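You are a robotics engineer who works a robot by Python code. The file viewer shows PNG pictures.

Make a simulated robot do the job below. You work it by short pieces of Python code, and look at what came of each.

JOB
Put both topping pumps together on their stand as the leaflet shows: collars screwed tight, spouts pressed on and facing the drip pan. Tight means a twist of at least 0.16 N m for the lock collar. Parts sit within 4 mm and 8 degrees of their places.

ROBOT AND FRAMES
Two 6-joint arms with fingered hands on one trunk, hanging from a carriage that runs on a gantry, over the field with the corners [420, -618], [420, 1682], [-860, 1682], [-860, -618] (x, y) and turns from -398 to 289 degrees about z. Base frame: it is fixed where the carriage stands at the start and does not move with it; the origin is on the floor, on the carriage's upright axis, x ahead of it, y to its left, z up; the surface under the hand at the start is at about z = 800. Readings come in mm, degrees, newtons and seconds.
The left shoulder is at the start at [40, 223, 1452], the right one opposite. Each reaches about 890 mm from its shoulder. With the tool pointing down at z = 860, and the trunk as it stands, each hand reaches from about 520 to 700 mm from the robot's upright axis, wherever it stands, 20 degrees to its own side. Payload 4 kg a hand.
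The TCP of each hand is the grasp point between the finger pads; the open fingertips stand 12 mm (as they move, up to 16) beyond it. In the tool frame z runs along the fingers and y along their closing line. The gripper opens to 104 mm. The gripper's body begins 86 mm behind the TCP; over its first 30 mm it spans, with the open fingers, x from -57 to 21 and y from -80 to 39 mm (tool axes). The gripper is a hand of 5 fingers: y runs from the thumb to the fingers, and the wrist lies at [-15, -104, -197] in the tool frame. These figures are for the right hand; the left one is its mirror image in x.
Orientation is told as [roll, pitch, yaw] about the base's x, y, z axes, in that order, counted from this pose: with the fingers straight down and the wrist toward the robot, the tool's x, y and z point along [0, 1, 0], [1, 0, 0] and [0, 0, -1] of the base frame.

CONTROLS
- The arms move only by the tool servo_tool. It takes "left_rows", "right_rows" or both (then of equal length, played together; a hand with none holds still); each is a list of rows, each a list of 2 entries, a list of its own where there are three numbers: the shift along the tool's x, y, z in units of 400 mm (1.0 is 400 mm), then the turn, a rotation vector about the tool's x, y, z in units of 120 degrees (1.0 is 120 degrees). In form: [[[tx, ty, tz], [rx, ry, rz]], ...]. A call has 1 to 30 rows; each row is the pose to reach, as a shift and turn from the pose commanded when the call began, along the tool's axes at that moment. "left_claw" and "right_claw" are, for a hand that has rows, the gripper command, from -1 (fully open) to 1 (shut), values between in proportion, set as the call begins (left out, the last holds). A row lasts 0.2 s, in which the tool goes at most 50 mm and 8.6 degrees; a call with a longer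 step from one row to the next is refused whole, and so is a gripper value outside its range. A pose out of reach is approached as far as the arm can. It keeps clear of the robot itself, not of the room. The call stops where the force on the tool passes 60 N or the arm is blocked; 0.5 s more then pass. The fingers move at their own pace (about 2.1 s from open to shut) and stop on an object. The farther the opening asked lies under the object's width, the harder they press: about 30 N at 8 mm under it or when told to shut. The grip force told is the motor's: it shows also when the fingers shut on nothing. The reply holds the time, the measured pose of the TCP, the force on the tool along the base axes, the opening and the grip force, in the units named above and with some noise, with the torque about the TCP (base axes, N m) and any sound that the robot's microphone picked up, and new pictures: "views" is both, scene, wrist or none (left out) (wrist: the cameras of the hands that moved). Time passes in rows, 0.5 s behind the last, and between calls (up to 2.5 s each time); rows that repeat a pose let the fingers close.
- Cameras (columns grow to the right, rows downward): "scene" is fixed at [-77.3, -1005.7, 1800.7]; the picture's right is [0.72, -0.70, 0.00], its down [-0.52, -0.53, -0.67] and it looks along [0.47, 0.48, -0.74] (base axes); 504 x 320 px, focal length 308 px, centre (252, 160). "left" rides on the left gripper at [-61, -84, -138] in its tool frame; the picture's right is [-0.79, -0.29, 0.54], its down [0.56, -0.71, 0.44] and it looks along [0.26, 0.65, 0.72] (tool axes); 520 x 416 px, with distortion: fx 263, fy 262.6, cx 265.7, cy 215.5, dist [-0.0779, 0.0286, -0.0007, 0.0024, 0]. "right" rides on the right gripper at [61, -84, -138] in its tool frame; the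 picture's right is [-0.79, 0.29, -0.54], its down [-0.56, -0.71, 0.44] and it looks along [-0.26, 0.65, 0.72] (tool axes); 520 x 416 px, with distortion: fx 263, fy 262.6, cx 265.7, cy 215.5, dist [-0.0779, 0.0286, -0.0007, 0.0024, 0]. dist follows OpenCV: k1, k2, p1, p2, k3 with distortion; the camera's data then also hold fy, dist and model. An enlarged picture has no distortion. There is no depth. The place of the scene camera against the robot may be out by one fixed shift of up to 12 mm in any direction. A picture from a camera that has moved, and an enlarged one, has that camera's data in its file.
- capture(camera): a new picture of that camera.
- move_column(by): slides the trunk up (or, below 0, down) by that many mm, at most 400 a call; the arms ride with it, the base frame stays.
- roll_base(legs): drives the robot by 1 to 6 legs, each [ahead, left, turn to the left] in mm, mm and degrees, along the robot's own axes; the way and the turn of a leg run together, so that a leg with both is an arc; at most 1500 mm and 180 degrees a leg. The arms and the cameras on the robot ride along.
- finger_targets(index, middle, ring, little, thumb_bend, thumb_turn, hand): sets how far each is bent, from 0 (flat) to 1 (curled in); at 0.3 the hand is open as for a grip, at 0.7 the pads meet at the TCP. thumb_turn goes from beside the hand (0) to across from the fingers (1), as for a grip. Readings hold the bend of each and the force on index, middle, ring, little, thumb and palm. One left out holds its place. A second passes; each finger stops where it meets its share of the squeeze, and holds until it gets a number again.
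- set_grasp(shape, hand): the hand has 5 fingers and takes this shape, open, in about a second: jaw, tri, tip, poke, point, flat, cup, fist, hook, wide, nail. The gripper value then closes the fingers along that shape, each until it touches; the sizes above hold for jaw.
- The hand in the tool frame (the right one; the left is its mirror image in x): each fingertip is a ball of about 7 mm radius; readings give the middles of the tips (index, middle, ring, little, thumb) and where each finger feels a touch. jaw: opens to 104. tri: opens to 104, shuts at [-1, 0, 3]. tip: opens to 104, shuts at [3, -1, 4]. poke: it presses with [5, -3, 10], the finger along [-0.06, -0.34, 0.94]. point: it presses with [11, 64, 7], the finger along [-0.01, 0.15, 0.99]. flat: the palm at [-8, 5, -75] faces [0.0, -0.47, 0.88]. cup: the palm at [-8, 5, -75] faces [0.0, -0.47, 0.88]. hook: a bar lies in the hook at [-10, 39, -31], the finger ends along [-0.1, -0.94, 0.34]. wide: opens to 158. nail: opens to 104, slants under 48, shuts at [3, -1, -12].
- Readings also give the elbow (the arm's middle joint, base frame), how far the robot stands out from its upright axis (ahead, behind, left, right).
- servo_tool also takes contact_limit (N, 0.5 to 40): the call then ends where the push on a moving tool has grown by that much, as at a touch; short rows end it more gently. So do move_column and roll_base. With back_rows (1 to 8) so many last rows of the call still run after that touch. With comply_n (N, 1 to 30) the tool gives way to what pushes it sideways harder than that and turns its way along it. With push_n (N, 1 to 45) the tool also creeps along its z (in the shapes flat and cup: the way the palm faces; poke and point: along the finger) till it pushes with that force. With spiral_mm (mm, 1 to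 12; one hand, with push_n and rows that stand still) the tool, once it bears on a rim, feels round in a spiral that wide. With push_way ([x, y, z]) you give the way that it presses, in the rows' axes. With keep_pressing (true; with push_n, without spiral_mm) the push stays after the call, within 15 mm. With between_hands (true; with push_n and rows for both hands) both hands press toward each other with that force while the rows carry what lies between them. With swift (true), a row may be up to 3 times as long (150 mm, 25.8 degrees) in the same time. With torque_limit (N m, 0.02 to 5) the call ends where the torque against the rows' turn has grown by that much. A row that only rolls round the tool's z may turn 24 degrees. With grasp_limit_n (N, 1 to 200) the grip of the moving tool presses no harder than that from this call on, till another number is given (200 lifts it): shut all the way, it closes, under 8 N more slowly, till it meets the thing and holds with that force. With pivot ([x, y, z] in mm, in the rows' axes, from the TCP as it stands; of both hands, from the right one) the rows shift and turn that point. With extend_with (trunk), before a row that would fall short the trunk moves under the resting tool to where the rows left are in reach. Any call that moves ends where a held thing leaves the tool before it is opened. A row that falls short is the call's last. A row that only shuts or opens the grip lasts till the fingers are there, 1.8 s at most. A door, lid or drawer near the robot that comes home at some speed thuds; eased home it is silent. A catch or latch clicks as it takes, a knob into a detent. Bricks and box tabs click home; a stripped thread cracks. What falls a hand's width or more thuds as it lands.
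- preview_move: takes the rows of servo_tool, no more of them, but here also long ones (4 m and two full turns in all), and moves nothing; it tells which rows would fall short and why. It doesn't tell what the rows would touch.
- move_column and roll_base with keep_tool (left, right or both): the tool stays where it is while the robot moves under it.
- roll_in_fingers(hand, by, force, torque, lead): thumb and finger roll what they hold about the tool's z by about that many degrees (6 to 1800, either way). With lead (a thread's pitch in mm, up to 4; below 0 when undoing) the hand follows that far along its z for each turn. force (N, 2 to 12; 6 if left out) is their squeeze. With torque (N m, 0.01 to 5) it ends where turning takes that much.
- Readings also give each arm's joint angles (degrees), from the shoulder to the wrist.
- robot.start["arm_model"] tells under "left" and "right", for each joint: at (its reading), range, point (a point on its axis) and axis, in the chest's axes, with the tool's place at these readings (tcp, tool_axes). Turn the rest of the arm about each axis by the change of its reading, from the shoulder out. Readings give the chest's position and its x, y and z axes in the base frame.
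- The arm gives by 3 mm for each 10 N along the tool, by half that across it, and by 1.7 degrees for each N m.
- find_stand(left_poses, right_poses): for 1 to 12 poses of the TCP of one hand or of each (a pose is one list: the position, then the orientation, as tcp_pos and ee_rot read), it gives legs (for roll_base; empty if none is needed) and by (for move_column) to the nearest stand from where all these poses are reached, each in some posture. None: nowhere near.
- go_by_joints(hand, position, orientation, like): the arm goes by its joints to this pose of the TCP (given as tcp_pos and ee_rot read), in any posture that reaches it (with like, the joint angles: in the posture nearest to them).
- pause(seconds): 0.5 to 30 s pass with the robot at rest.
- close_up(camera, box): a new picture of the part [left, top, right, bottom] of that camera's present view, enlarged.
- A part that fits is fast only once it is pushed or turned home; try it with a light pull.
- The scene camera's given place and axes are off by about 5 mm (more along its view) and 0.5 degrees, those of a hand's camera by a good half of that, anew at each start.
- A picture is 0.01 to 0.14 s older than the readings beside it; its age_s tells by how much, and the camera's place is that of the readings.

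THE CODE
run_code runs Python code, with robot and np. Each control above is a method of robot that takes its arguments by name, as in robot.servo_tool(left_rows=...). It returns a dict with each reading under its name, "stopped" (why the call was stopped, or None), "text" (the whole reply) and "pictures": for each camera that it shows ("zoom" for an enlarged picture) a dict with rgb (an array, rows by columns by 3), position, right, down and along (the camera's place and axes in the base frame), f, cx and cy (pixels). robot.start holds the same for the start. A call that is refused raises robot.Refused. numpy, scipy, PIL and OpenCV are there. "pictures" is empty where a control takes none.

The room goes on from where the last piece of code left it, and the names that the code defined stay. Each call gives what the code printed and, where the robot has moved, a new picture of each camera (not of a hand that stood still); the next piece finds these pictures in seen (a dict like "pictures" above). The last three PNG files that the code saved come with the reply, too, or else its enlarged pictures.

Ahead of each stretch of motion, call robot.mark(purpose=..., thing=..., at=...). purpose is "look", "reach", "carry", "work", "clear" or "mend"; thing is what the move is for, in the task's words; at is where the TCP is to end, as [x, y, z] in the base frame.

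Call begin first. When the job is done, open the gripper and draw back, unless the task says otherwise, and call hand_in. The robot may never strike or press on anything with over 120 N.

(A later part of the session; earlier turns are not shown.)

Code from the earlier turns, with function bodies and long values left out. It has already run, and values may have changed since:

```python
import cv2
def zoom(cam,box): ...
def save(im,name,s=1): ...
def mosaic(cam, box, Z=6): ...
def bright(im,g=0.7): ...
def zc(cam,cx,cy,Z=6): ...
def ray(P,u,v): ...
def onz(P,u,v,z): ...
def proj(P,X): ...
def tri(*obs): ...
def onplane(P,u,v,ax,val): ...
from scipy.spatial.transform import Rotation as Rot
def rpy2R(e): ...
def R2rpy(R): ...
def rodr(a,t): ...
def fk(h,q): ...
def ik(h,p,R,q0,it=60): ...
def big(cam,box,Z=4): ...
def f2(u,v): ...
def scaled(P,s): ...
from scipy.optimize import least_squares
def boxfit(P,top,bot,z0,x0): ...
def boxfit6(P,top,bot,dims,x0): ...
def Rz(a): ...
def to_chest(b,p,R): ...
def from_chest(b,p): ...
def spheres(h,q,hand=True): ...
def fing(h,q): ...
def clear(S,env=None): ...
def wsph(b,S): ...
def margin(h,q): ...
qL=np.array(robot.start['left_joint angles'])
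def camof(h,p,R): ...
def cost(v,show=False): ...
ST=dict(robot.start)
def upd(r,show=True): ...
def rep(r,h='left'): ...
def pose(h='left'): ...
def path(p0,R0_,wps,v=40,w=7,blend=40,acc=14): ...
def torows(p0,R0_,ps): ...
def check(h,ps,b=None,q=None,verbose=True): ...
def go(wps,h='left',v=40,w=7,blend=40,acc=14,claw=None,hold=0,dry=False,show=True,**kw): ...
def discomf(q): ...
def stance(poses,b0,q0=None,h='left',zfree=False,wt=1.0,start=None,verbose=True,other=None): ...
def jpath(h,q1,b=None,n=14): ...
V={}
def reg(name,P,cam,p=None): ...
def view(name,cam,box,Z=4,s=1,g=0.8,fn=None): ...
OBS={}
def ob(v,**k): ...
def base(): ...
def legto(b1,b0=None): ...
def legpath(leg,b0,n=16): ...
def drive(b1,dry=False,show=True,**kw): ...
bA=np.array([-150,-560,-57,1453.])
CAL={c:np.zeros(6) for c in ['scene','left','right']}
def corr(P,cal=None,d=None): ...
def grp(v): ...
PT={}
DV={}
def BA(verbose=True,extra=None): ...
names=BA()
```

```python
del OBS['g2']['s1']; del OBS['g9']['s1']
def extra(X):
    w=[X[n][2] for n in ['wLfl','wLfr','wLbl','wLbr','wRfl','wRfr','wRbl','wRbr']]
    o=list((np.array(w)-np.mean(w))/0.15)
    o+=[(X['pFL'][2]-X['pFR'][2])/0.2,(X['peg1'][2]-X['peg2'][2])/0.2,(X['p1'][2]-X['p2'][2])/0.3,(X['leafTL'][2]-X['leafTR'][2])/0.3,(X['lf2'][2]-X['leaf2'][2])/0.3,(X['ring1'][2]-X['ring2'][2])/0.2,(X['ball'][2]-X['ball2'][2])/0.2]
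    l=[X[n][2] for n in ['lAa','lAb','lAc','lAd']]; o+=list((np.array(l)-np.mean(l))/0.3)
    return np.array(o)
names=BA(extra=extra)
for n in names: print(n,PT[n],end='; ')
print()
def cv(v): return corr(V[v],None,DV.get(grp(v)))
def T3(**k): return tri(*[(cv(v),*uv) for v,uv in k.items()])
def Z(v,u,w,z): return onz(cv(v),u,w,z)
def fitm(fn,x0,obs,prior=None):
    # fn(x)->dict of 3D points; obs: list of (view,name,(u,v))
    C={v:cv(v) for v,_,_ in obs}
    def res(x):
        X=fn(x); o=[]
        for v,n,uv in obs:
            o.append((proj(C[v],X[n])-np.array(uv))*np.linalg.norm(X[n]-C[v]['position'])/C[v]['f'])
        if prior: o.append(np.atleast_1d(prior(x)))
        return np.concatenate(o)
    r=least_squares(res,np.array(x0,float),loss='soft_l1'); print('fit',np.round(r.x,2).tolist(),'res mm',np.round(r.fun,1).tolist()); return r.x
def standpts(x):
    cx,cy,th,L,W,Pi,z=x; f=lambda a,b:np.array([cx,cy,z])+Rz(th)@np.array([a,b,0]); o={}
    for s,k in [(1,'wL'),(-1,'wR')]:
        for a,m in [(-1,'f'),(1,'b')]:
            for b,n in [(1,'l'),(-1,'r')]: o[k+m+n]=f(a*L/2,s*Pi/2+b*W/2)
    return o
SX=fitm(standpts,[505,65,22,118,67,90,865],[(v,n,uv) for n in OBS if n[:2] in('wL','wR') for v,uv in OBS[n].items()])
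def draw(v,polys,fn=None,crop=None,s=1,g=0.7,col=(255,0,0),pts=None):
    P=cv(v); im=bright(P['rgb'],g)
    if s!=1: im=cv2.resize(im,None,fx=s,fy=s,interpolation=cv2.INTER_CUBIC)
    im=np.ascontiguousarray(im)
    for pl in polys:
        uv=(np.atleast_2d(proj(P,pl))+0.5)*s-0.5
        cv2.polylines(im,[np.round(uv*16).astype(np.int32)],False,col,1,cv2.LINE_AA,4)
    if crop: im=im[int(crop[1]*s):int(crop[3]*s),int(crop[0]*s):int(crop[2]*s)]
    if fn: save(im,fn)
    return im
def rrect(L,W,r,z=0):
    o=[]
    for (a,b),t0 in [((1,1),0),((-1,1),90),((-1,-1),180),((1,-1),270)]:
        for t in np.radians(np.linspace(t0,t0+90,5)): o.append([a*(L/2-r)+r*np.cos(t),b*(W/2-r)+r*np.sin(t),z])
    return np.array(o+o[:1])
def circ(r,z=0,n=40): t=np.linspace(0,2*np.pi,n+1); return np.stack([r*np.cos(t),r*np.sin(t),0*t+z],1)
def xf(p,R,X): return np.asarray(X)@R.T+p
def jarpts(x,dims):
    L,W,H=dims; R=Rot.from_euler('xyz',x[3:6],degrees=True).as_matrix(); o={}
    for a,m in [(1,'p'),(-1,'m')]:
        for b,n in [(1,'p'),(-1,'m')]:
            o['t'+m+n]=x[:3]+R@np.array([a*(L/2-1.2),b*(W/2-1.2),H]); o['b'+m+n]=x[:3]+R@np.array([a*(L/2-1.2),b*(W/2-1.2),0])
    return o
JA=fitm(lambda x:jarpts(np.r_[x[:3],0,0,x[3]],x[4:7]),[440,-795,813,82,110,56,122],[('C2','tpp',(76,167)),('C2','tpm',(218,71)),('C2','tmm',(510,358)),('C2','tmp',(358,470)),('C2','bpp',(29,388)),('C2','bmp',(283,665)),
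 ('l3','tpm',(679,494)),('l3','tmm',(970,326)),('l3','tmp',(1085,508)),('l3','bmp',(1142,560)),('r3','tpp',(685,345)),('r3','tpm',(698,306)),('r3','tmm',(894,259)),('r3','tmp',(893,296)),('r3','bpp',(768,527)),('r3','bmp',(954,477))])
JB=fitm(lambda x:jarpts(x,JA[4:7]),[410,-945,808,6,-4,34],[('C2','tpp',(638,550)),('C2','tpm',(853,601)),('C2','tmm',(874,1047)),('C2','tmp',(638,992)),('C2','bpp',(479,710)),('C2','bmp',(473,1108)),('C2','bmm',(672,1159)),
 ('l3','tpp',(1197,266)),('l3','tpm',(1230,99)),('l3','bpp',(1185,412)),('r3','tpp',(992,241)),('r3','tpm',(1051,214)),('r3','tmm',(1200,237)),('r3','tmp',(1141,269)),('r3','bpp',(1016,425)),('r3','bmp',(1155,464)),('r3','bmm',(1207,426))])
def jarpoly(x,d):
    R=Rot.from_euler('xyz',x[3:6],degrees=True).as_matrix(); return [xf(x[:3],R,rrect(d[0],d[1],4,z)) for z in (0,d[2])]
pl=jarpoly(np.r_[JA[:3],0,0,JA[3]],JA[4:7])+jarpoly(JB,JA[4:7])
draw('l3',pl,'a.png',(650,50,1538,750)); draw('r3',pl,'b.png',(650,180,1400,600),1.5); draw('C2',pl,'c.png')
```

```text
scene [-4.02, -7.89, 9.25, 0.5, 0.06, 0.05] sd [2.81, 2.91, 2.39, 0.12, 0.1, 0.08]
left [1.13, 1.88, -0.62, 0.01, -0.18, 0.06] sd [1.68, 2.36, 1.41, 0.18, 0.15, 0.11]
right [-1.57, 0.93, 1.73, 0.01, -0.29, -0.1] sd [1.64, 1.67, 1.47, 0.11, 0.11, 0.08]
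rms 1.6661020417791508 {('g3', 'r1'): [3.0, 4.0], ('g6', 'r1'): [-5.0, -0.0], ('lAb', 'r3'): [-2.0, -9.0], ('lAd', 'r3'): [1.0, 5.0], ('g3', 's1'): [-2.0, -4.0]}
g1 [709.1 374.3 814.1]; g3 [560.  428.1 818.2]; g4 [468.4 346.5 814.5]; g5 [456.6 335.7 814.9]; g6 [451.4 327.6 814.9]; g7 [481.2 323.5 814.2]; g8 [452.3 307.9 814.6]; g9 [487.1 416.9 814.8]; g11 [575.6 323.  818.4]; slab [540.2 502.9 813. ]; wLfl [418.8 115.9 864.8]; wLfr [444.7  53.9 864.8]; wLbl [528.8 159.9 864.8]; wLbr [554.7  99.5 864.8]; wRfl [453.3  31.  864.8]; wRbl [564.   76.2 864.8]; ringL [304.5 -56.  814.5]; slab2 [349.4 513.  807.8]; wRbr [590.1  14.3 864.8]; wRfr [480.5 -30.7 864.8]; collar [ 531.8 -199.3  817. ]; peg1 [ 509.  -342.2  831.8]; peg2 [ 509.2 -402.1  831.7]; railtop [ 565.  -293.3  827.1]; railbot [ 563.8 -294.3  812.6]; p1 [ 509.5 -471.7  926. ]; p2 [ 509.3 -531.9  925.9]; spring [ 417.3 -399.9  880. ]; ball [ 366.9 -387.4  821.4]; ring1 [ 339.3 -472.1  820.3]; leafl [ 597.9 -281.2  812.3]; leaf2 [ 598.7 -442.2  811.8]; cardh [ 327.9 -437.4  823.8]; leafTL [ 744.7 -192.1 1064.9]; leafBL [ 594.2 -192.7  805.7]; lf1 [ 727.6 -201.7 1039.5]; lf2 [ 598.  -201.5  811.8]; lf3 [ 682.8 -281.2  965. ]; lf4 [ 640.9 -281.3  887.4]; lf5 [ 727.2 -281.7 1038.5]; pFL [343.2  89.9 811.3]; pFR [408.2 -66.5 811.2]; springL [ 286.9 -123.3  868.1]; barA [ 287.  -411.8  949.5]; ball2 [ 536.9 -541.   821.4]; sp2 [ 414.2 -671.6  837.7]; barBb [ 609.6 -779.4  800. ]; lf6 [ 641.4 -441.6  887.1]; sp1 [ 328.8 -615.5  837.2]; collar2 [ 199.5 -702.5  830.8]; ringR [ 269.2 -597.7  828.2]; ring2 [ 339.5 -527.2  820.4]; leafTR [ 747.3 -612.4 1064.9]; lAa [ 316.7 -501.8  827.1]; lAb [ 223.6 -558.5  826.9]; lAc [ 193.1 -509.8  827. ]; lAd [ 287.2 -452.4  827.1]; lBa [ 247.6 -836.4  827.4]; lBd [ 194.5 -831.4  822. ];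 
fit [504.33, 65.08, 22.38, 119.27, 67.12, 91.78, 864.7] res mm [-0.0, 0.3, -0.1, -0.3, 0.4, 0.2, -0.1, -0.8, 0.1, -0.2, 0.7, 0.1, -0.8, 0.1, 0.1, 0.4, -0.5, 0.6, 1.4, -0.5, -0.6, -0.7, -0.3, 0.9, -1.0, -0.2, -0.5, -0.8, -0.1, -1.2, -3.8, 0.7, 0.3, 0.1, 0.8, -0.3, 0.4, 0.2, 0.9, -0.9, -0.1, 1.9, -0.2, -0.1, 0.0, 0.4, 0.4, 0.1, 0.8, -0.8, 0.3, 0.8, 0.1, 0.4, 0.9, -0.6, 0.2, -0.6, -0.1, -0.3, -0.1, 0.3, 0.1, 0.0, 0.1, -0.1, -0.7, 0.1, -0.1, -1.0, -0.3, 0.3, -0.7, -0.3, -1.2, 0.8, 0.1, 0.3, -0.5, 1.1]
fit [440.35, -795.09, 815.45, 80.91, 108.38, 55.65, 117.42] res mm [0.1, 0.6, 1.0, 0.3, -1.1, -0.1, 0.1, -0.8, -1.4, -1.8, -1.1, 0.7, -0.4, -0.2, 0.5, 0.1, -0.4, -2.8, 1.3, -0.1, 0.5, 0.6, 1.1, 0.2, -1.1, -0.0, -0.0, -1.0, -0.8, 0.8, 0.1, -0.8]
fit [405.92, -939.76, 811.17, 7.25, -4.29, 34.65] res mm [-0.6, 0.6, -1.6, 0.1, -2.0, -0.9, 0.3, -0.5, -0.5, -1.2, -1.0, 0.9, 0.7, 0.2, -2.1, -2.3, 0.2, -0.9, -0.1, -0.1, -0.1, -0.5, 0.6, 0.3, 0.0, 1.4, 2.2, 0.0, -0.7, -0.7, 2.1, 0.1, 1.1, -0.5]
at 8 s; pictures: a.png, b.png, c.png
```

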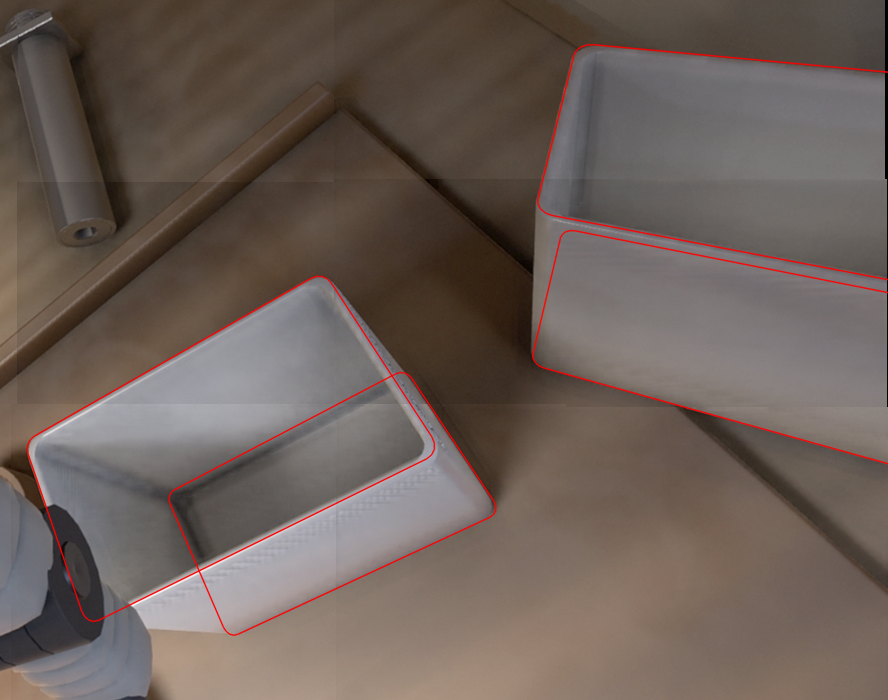

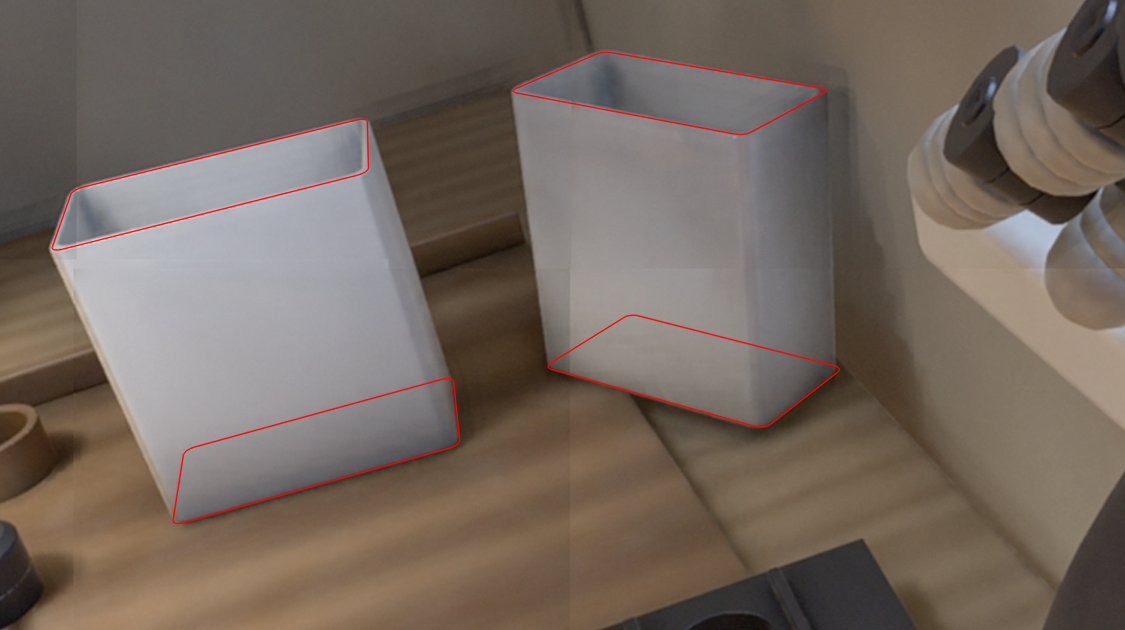

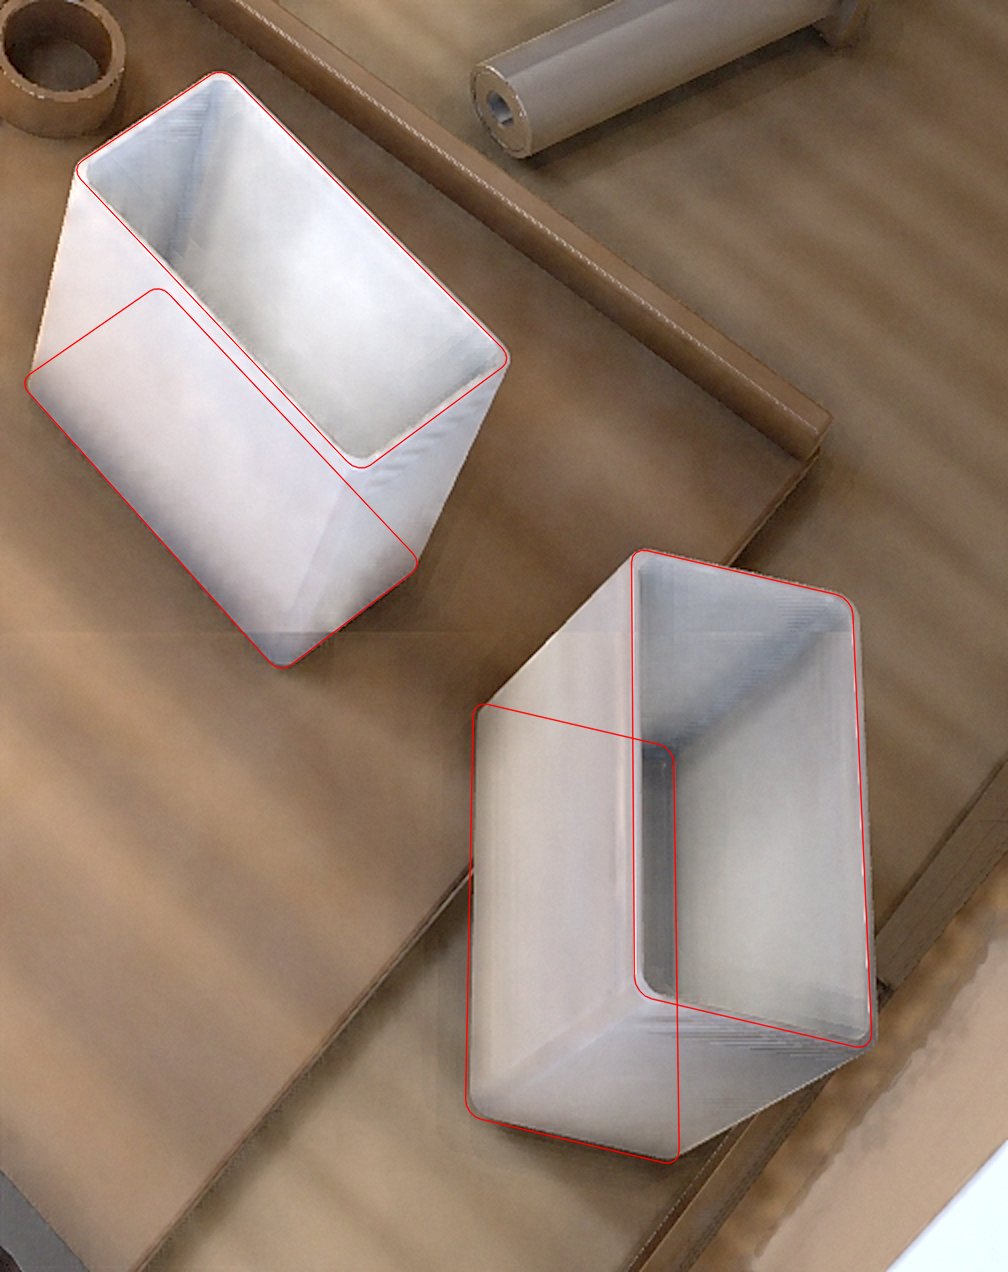

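```python
def cw(w): return float(np.clip(1-2*w/104,-1,1))
def grip(w=0,limit=None,h='left',n=1,show=True,**kw):
    a={h+'_rows':[[[0,0,0],[0,0,0]]]*n,h+'_claw':cw(w)}
    if limit: a['grasp_limit_n']=limit
    return upd(robot.servo_tool(**a,**kw),show)
def D(yaw): return rpy2R([0,0,yaw])
robot.mark(purpose='reach',thing='first jar',at=[440,-795,908])
go([([440.3,-795.1,980],D(-9.1)),([440.3,-795.1,908],D(-9.1))],v=30,claw=cw(88))
r=grip(0,20)
print(r['text'])
```

```text
t 10.6 stop: None
  left [440.2, -793.0, 910.1] [0.0, -0.1, -9.0] F [-0.7, -0.4, 0.3] T [0.03, 0.02, 0.0] w 87.6 g 0.0 ff [0.0, 0.1, 0.0, 0.0, 0.0, 0.0]
  | left joints allow a turn about the tool's z of: [150.0, -90.0]
t 12.3 stop: None
  left [440.3, -793.2, 910.1] [0.0, 0.0, -9.1] F [0.9, -0.5, -0.6] T [-0.02, 0.03, 0.02] w 55.6 g 10.9 ff [0.0, 0.8, 0.5, 0.0, 1.1, 0.0]
  | left_touch: [-, [9.7, 23.4, 4.5], [28.4, 21.6, -0.2], -, [-0.4, -34.6, 2.9]]
  | left joints allow a turn about the tool's z of: [150.0, -90.0]
time: 12.3
left_tcp_pos: [440.3, -793.2, 910.1]
left_ee_rot: [0.0, 0.0, -9.1]
left_contact_force: [0.9, -0.5, -0.6]
left_mean force: [0.16, 0.13, 0.11]
left_wrist_torque: [-0.02, 0.03, 0.02]
left_gripper_width: 55.6
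left_gripper_force: 10.9
left_shape: jaw
left_bend: [0.51, 0.53, 0.54, 0.54, 0.45, 0.99]
left_finger forces: [0.0, 0.8, 0.5, 0.0, 1.1, 0.0]
left_fingertips: [[-8.3, 31.4, 4.3], [9.8, 29.5, 4.5], [27.7, 28.6, 0.5], [48.7, 29.1, -12.4], [-0.2, -41.6, 3.0]]
left_touch: [-, [9.7, 23.4, 4.5], [28.4, 21.6, -0.2], -, [-0.4, -34.6, 2.9]]
left_joint angles: [9.5, 3.0, 0.0, 78.2, -26.7, -64.0, 55.0]
left_elbow: [118.9, -534.4, 1117.1]
right_tcp_pos: [-79.1, -855.7, 1058.5]
right_ee_rot: [48.3, -14.8, -45.7]
right_contact_force: [0.2, 0.4, 0.8]
right_mean force: [0.11, 0.32, 0.05]
right_wrist_torque: [-0.01, 0.01, 0.02]
right_gripper_width: 103.9
right_gripper_force: 0.0
right_shape: jaw
right_bend: [0.3, 0.3, 0.3, 0.3, 0.3, 0.98]
right_finger forces: [0.0, 0.0, 0.0, 0.0, 0.0, 0.0]
right_fingertips: [[11.8, 57.7, 2.6], [-10.1, 58.6, 5.1], [-31.3, 59.3, 0.2], [-54.8, 54.8, -18.2], [-1.2, -59.2, 2.1]]
right_joint angles: [-35.7, 9.2, 0.0, 138.7, 60.2, -54.8, -5.5]
right_elbow: [-456.4, -600.1, 1160.2]
left joints allow a turn about the tool's z of: [150.0, -90.0]
trunk travel left (down, up): [-705.0, 95.0]
robot x, y, heading: [-149.0, -560.9, -57.3]
stands out: [566.0, 199.0, 439.0, 338.0]
chest position: [-149.4, -560.2, 1451.3]
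chest axes: [[0.5426, -0.84, 0.0001], [0.84, 0.5426, 0.0], [-0.0001, 0.0, 1.0]]
at 12 s; pictures: scene, left
```

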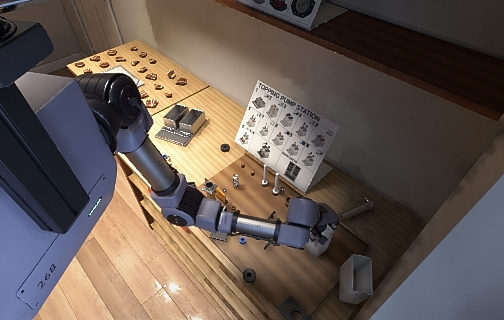

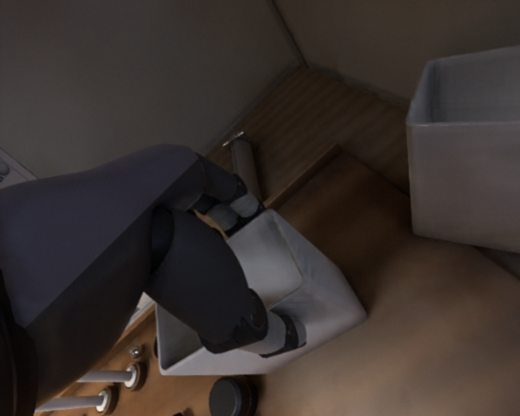

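```python
r=upd(robot.pause(seconds=0.8)); print(r['left_fingertips'],r['left_bend'])
view('l4','left',[130,170,400,400],3.5,g=0.6)
view('r4','right',[110,150,270,270],6,g=0.6)
pl=jarpoly(np.r_[JA[:3],0,0,JA[3]],JA[4:7])+jarpoly(JB,JA[4:7])
draw('l4',pl,'a.png'); draw('r4',pl,'b.png')
```

```text
t 13.1 stop: None
  left [440.2, -793.1, 910.0] [0.1, -0.1, -9.0] F [0.6, -1.2, -0.1] T [-0.04, 0.02, 0.05] w 48.3 g 19.8 ff [10.5, 6.2, 3.0, 0.3, 19.9, 0.1]
  | left_touch: [[-7.3, 24.4, 5.0], [10.2, 22.4, 3.7], [27.5, 22.8, 0.2], -, [0.3, -33.5, 2.8]]
[[-8.7, 28.8, 4.2], [9.7, 28.0, 3.9], [27.7, 28.6, 0.5], [49.4, 27.9, -11.5], [-0.4, -38.5, 2.5]] [0.53, 0.54, 0.54, 0.55, 0.5, 1.0]
at 13 s; pictures: scene, left, r4.png, a.png, b.png
```

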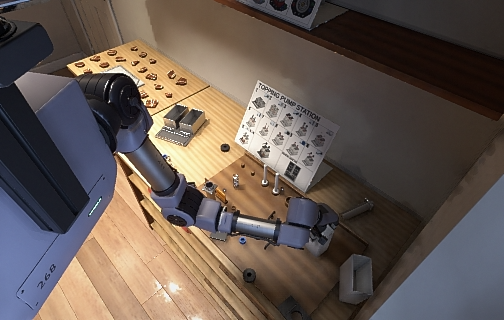

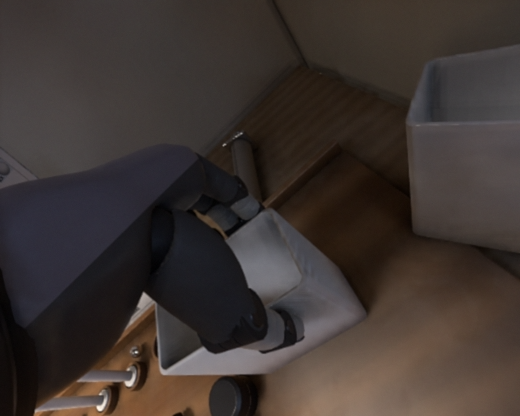

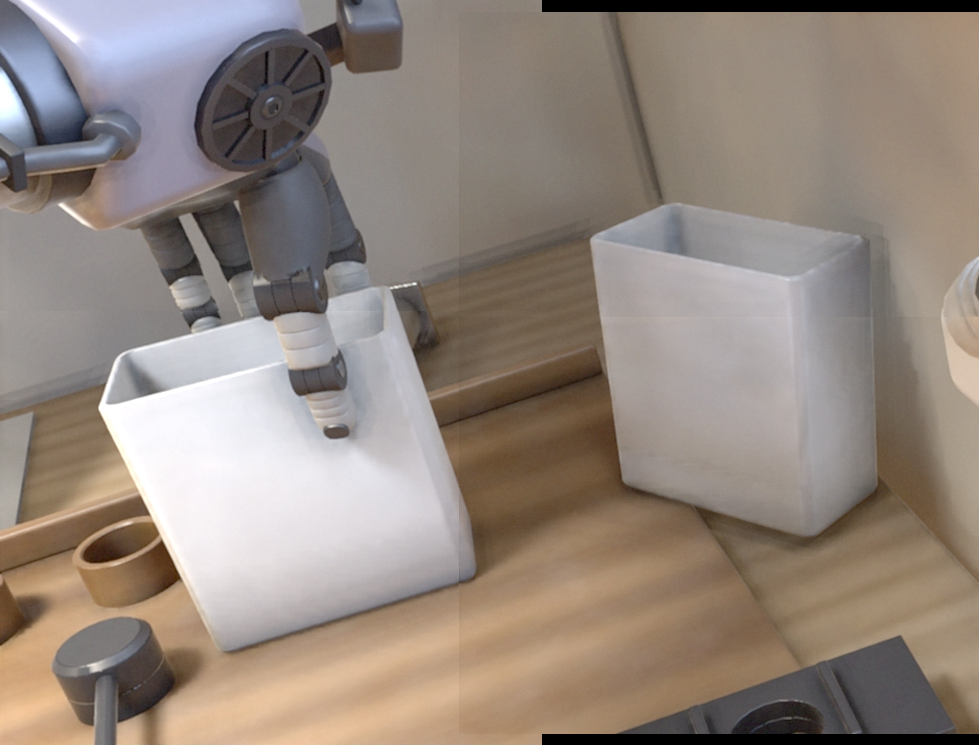

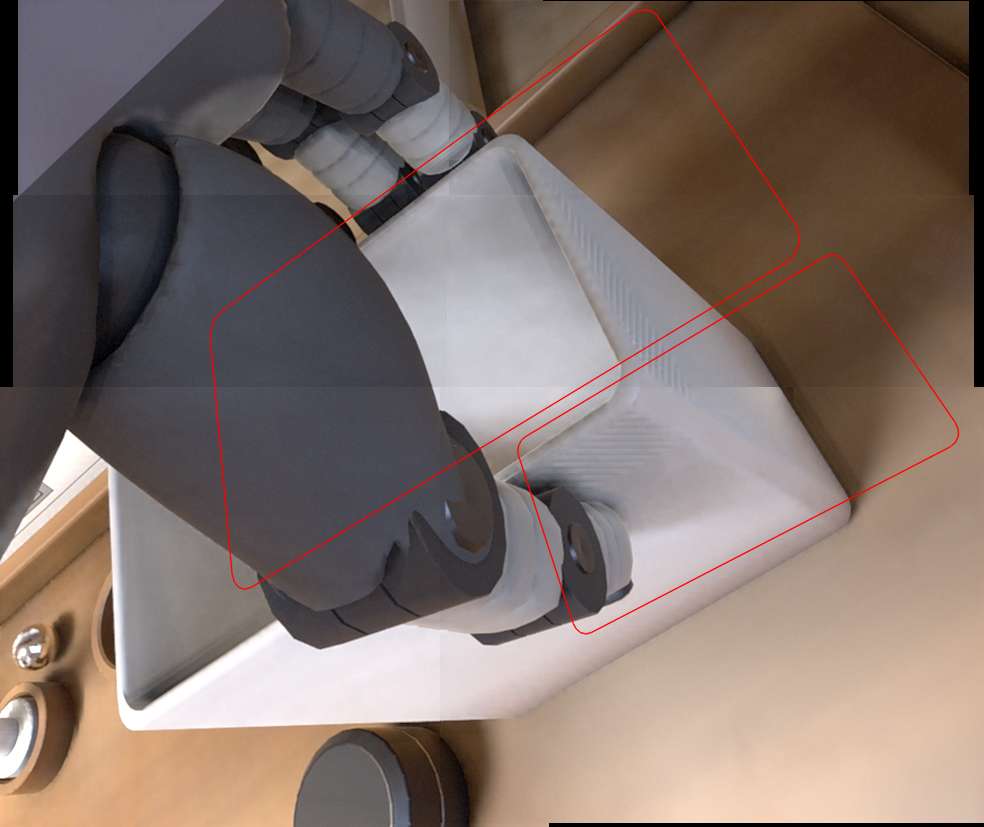

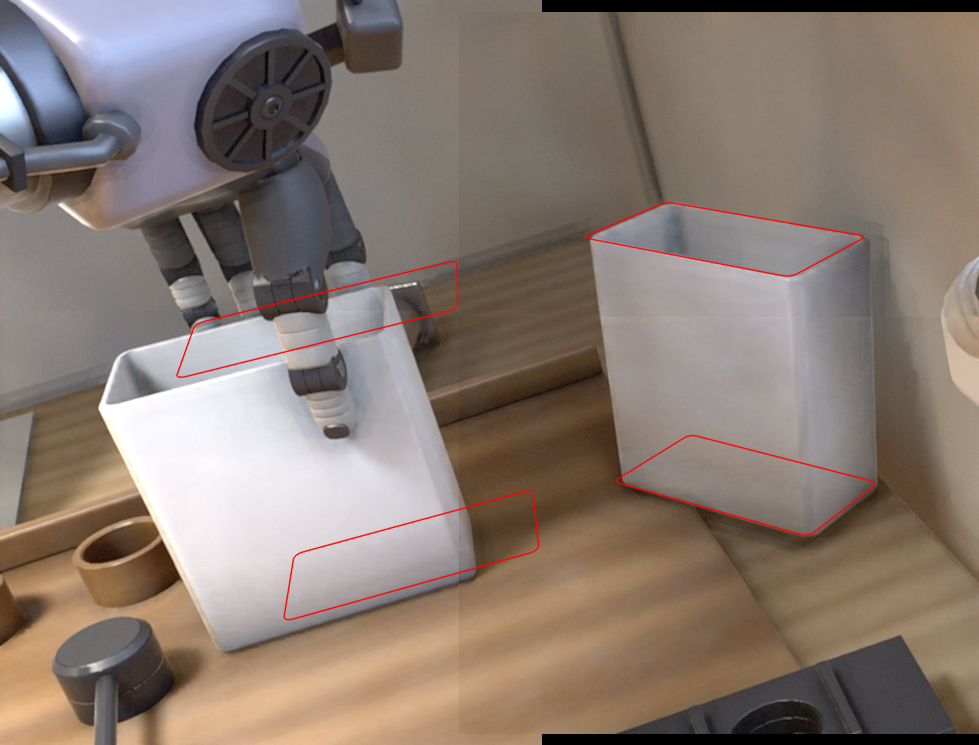

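```python
robot.mark(purpose='carry',thing='first jar',at=[470,100,905])
go([([440.3,-793,1065],D(-9.1))],v=35)
view('l5','left',[130,170,400,400],3.5,g=0.6)
view('r5','right',[90,100,230,230],6,g=0.6)
```

```text
t 14.9 stop: None
  left [441.5, -793.3, 1064.7] [-0.1, -0.1, -9.1] F [-0.6, -0.6, -1.1] T [-0.03, 0.0, 0.01] w 48.0 g 19.9 ff [10.6, 6.1, 3.0, 0.6, 19.9, 0.1]
  | left_touch: [[-8.2, 23.7, 3.3], [10.3, 22.4, 3.8], [28.1, 22.7, -0.4], [48.7, 22.0, -11.9], [-0.2, -33.5, 3.4]]
  | left joints allow a turn about the tool's z of: [140.0, -60.0]
at 15 s; pictures: scene, left, l5.png, r5.png
```

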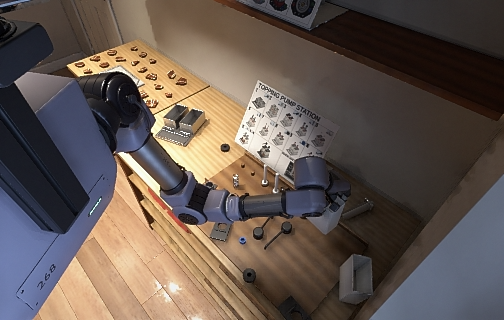

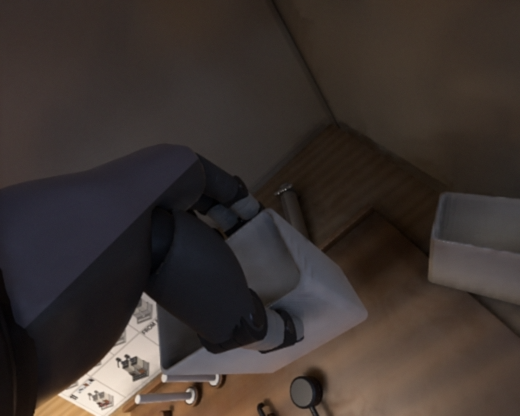

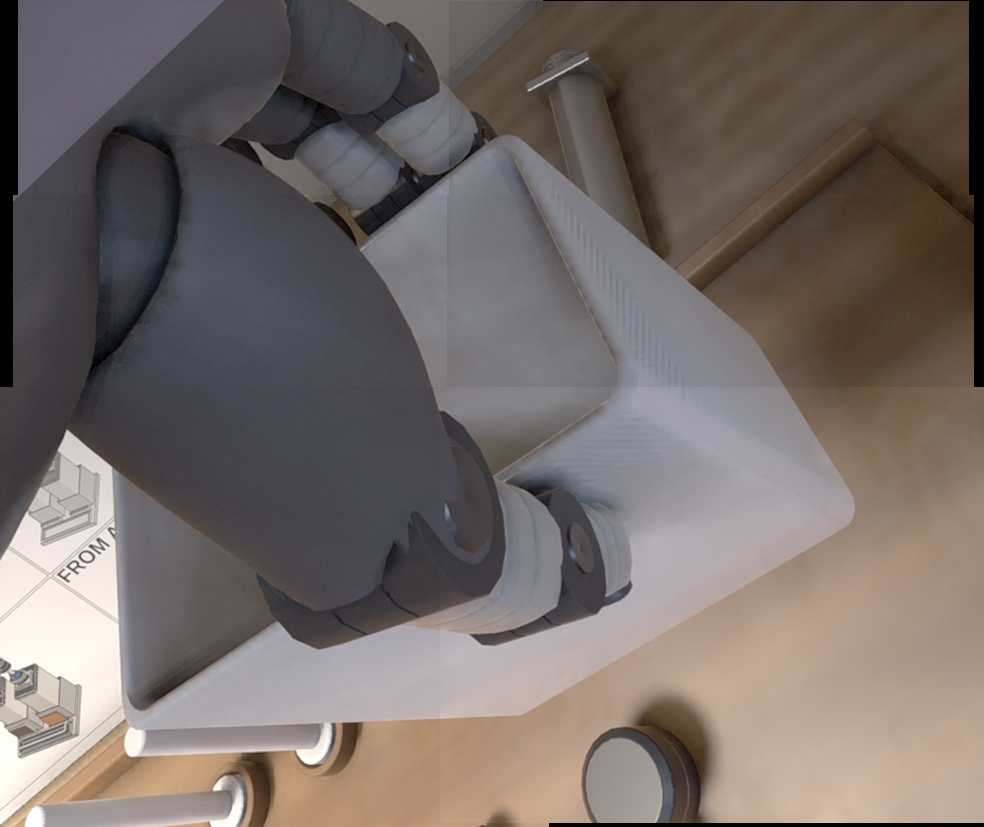

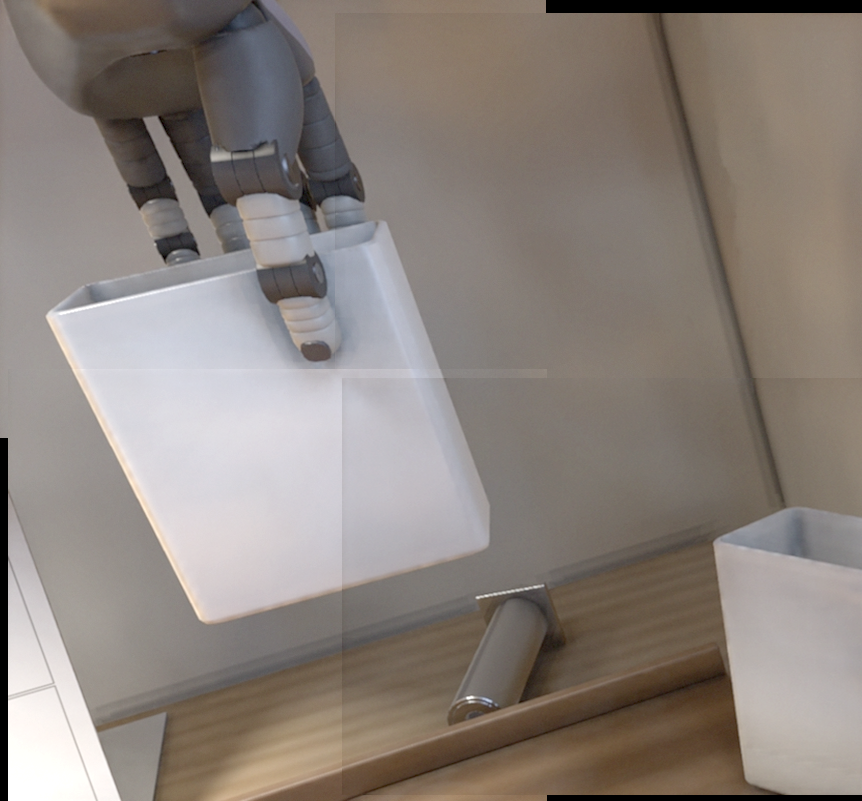

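```python
from scipy.spatial import ConvexHull
def pdist(pl,pts):
    a=pl[:-1]; d=pl[1:]-a; L2=(d*d).sum(1)+1e-12; out=[]
    for p in np.atleast_2d(pts):
        t=np.clip(((p-a)*d).sum(1)/L2,0,1); e=p-(a+t[:,None]*d); n=np.hypot(e[:,0],e[:,1]); i=n.argmin()
        out.append(n[i]*np.sign(d[i,0]*e[i,1]-d[i,1]*e[i,0]))
    return np.array(out)
def curve2d(P,X,hull):
    uv=np.atleast_2d(proj(P,X))
    if hull: h=ConvexHull(uv).vertices; uv=uv[np.r_[h,h[:1]]]
    return uv
def fitc(fn,x0,obs,prior=None,verbose=True,fs=0.5):
    # fn(x,view)->dict name->Nx3; names starting with 'H' are used by their outline, with 'P' as single points
    C={o[0]:cv(o[0]) for o in obs}
    def res(x):
        o=[]; M={v:fn(x,v) for v in C}
        for v,n,pts in obs:
            X=np.atleast_2d(M[v][n]); k=np.linalg.norm(X.mean(0)-C[v]['position'])/C[v]['f']
            if n[0]=='P': o.append((proj(C[v],X[0])-np.array(pts)).ravel()*k)
            else: o.append(pdist(curve2d(C[v],X,n[0]=='H'),np.array(pts,float))*k)
        if prior: o.append(np.atleast_1d(prior(x)))
        return np.concatenate(o)
    r=least_squares(res,np.array(x0,float),loss='soft_l1',f_scale=fs,diff_step=None)
    if verbose:
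        try: sd=np.sqrt(np.diag(np.linalg.inv(r.jac.T@r.jac)))*0.3
        except: sd=np.zeros(len(r.x))
        print('fit',np.round(r.x,2).tolist(),'sd',np.round(sd,2).tolist(),'\n res',np.round(r.fun,1).tolist())
    return r.x
def E(x): return Rot.from_euler('xyz',x,degrees=True).as_matrix()
def drawm(v,M,fn=None,**k):
    P=cv(v); im=bright(P['rgb'],k.get('g',0.7)); s=k.get('s',1)
    if s!=1: im=cv2.resize(im,None,fx=s,fy=s,interpolation=cv2.INTER_CUBIC)
    im=np.ascontiguousarray(im)
    for n,X in M.items():
        uv=(curve2d(P,X,n[0]=='H')+0.5)*s-0.5
        if len(uv)==1: cv2.circle(im,tuple(int(a) for a in uv[0]),3,(0,255,0),1); continue
        cv2.polylines(im,[np.round(uv*16).astype(np.int32)],False,(255,0,0) if n[0]=='H' else (0,255,0),1,cv2.LINE_AA,4)
    c=k.get('crop')
    if c: im=im[max(0,int(c[1]*s)):int(c[3]*s),max(0,int(c[0]*s)):int(c[2]*s)]
    if fn: save(im,fn)
    return im
JD=[110,56,120,5]
def jarM(x,d=None):
    d=JD if d is None else d; R=E(x[3:6]); t=xf(x[:3],R,rrect(d[0],d[1],d[3],d[2])); b=xf(x[:3],R,rrect(d[0],d[1],d[3],0))
    return dict(H=np.r_[t,b],top=t,bot=b)
o5=[('l5','H',[(360,245),(420,198),(485,147),(505,135),(600,208),(700,293),(753,340),(800,415),(850,494),(853,512),(845,526),(700,609),(600,667),(525,713),(300,723),(400,719),(140,730),(127,715),(120,600),(113,480)]),
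    ('r5','H',[(47,316),(83,287),(150,272),(380,221),(440,376),(489,505),(489,545),(350,585),(207,623),(120,464)]),('r5','top',[(150,298),(230,278)])]
x=fitc(lambda x,v:jarM(x,x[6:10]),[440,-765,968,0,0,81]+JD,o5)
drawm('l5',jarM(x,x[6:]),'a.png'); drawm('r5',jarM(x,x[6:]),'b.png')
p,R=pose(); print('in hand',R.T@(x[:3]-p),'top',R.T@(x[:3]+E(x[3:6])@[0,0,x[8]]-p))
JX=x
```

```text
fit [439.82, -766.48, 968.26, -0.96, 0.58, 83.8, 108.0, 56.55, 117.1, 5.64] sd [0.26, 0.37, 0.24, 0.18, 0.23, 0.25, 0.49, 0.46, 0.27, 0.8] 
 res [-0.0, 0.1, 0.1, -0.4, 0.3, 0.8, 0.9, 1.2, 1.2, 0.5, -0.5, 0.0, 0.2, -0.2, 0.1, 0.0, -0.2, -0.6, -0.2, -0.0, 0.2, 0.4, 0.4, -1.1, -1.6, -2.0, -1.4, 0.1, -0.0, 0.9, 0.6, -0.4]
in hand [26.4 -6.1 96.4] top [ 27.3  -7.9 -20.7]
at 15 s; pictures: a.png, b.png
```

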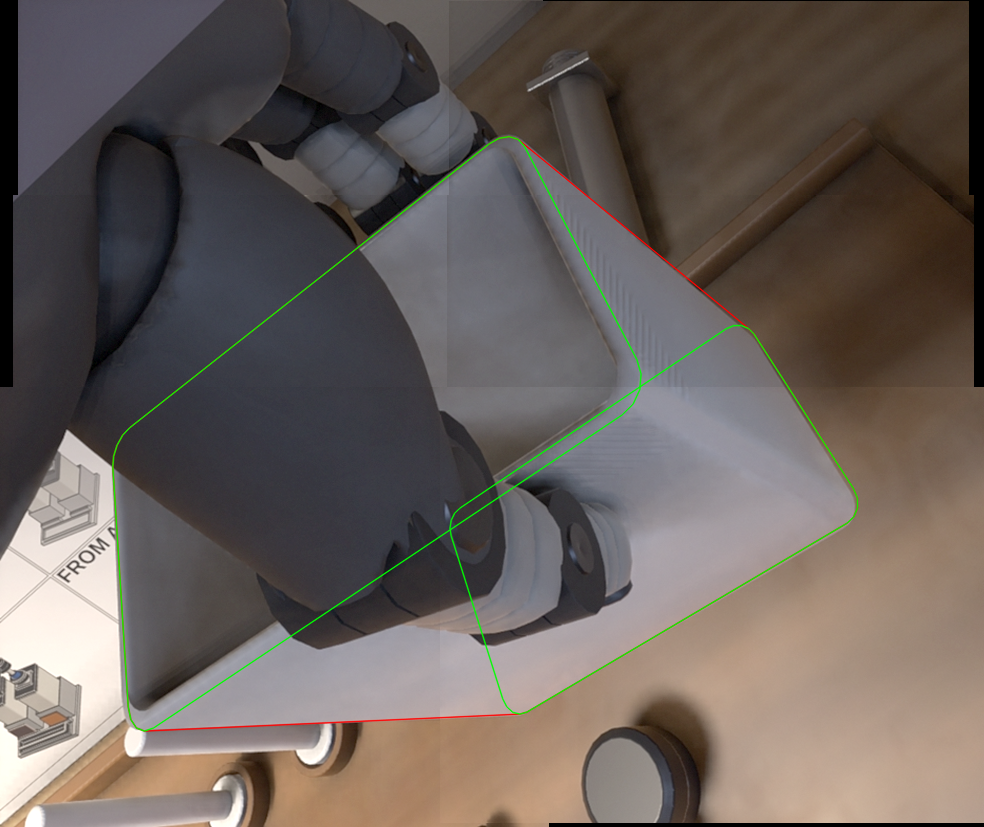

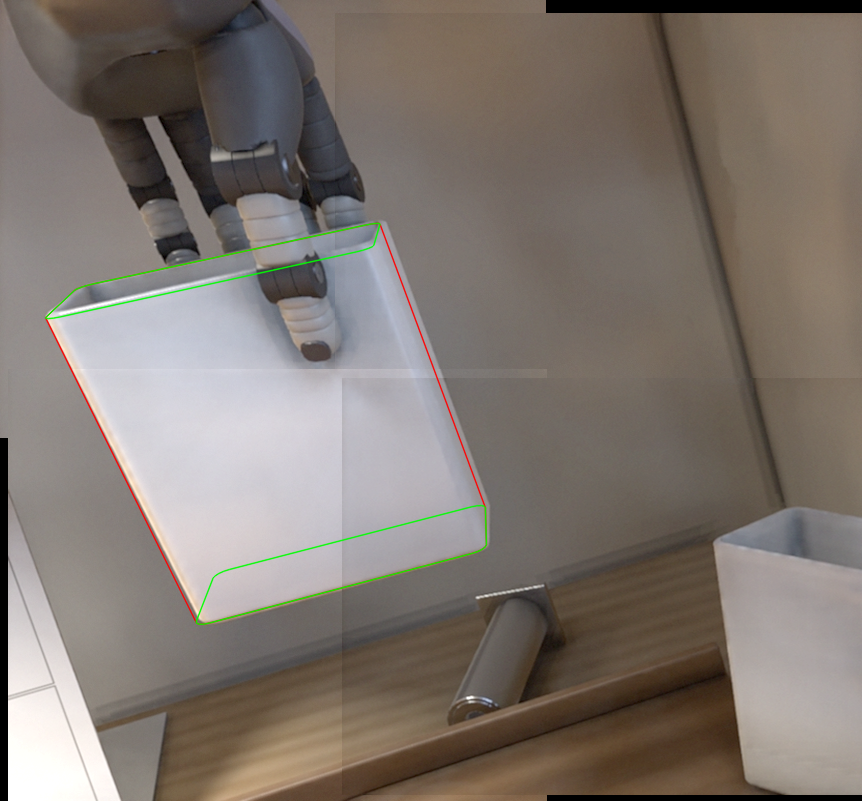

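```python
def inhand(p_obj,R_obj,h='left'):
    p,R=pose(h); return R.T@(np.array(p_obj)-p),R.T@R_obj
def tcp_for(ih,p_obj,R_obj):
    R=R_obj@ih[1].T; return np.array(p_obj,float)-R@ih[0],R
def obj_now(ih,h='left'):
    p,R=pose(h); return p+R@ih[0],R@ih[1]
IH=inhand(JX[:3],E(JX[3:6]))
def well(s,z=None): return np.array([SX[0],SX[1],SX[6] if z is None else z])+Rz(SX[2])@np.array([0,s*SX[5]/2,0])
bS=np.array([-100,-230,-20,1453.])
tg=tcp_for(IH,well(1,885),Rz(SX[2])); print(tg[0],R2rpy(tg[1]))
q=check('left',[tg,tcp_for(IH,well(1,811),Rz(SX[2]))],b=bS,q=qL)
robot.mark(purpose='carry',thing='first jar',at=[float(a) for a in tcp_for(IH,well(1,811),Rz(SX[2]))[0]])
drive(bS)
hi=(tg[0]+[0,0,45],tg[1])
go([hi,tg],dry=True)
```

```text
[463.8  91.4 981.1] [  0.4   0.9 -70.5]
check left n 2 ikerr 0.1 margin 48 dq 59 clear (150.0, 'table', 18) q [  3.3  42.9   0.   75.1  77.1 -66.6 -70.2]
leg [-170.1  294.2   37.1] {'left': (70.0, 'leaf3', 19), 'right': (72.0, 'side', 23)} ymin -560 tcp max x 542 end [ 511.9  -58.9 1064.7]
t 17.2 stop: None
  left [507.0, -56.7, 1063.7] [-0.1, -0.1, 28.8] F [-0.1, 0.7, -2.3] T [-0.02, -0.05, 0.04] w 47.8 g 20.3 ff [10.3, 5.9, 2.8, 0.3, 19.2, 0.0]
  | left_touch: [[-7.9, 23.4, 3.8], [10.0, 22.7, 3.4], [27.5, 22.7, -0.1], -, [0.0, -33.7, 3.6]]
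check left n 18 ikerr 0.2 margin 26 dq 11 clear (139.0, 'shelf', 12) q [ -0.   52.    0.   87.3  82.5 -67.7 -60.1]
every row is in reach
left fingertips at the last pose, as now bent (base frame): [[466.0, 61.0, 977.0], [483.0, 67.0, 977.0], [500.0, 74.0, 981.0], [520.0, 81.0, 993.0], [451.0, 127.0, 979.0]]
at 17 s; pictures: scene, right, left
```

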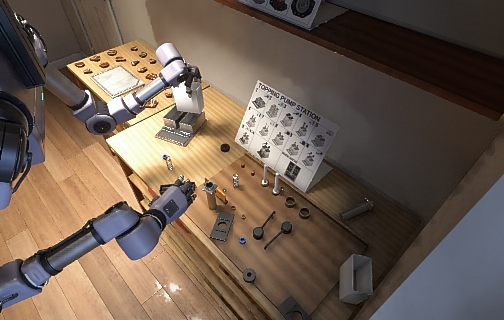

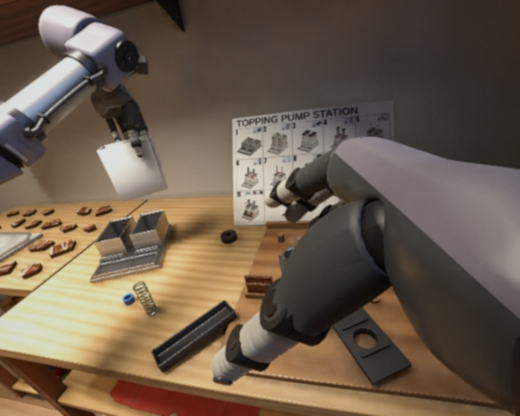

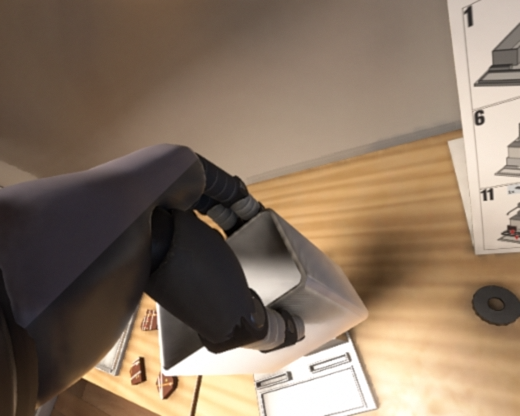

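```python
view('l6','left',[230,200,520,416],4)
tg=tcp_for(IH,well(1,880),Rz(SX[2]))
go([(tg[0]+[0,0,45],tg[1]),tg],v=36,w=7.5)
view('l7','left',[130,190,420,416],4)
view('r7','right',[70,150,190,290],6,1.5)
view('s7','scene',[145,70,229,150],6,2,1.0)
```

```text
t 21.1 stop: None
  left [463.8, 92.0, 975.8] [0.2, 1.0, -70.6] F [-0.8, -0.1, -1.6] T [-0.07, 0.04, 0.02] w 47.7 g 19.5 ff [10.2, 6.2, 2.7, 0.8, 20.0, 0.0]
  | left_touch: [[-8.0, 23.7, 4.0], [10.0, 23.4, 3.3], [27.8, 22.1, 0.7], [48.1, 21.6, -11.5], [0.6, -34.3, 3.3]]
  | left joints allow a turn about the tool's z of: [60.0, -180.0]
at 21 s; pictures: scene, left, l7.png, r7.png, s7.png
```

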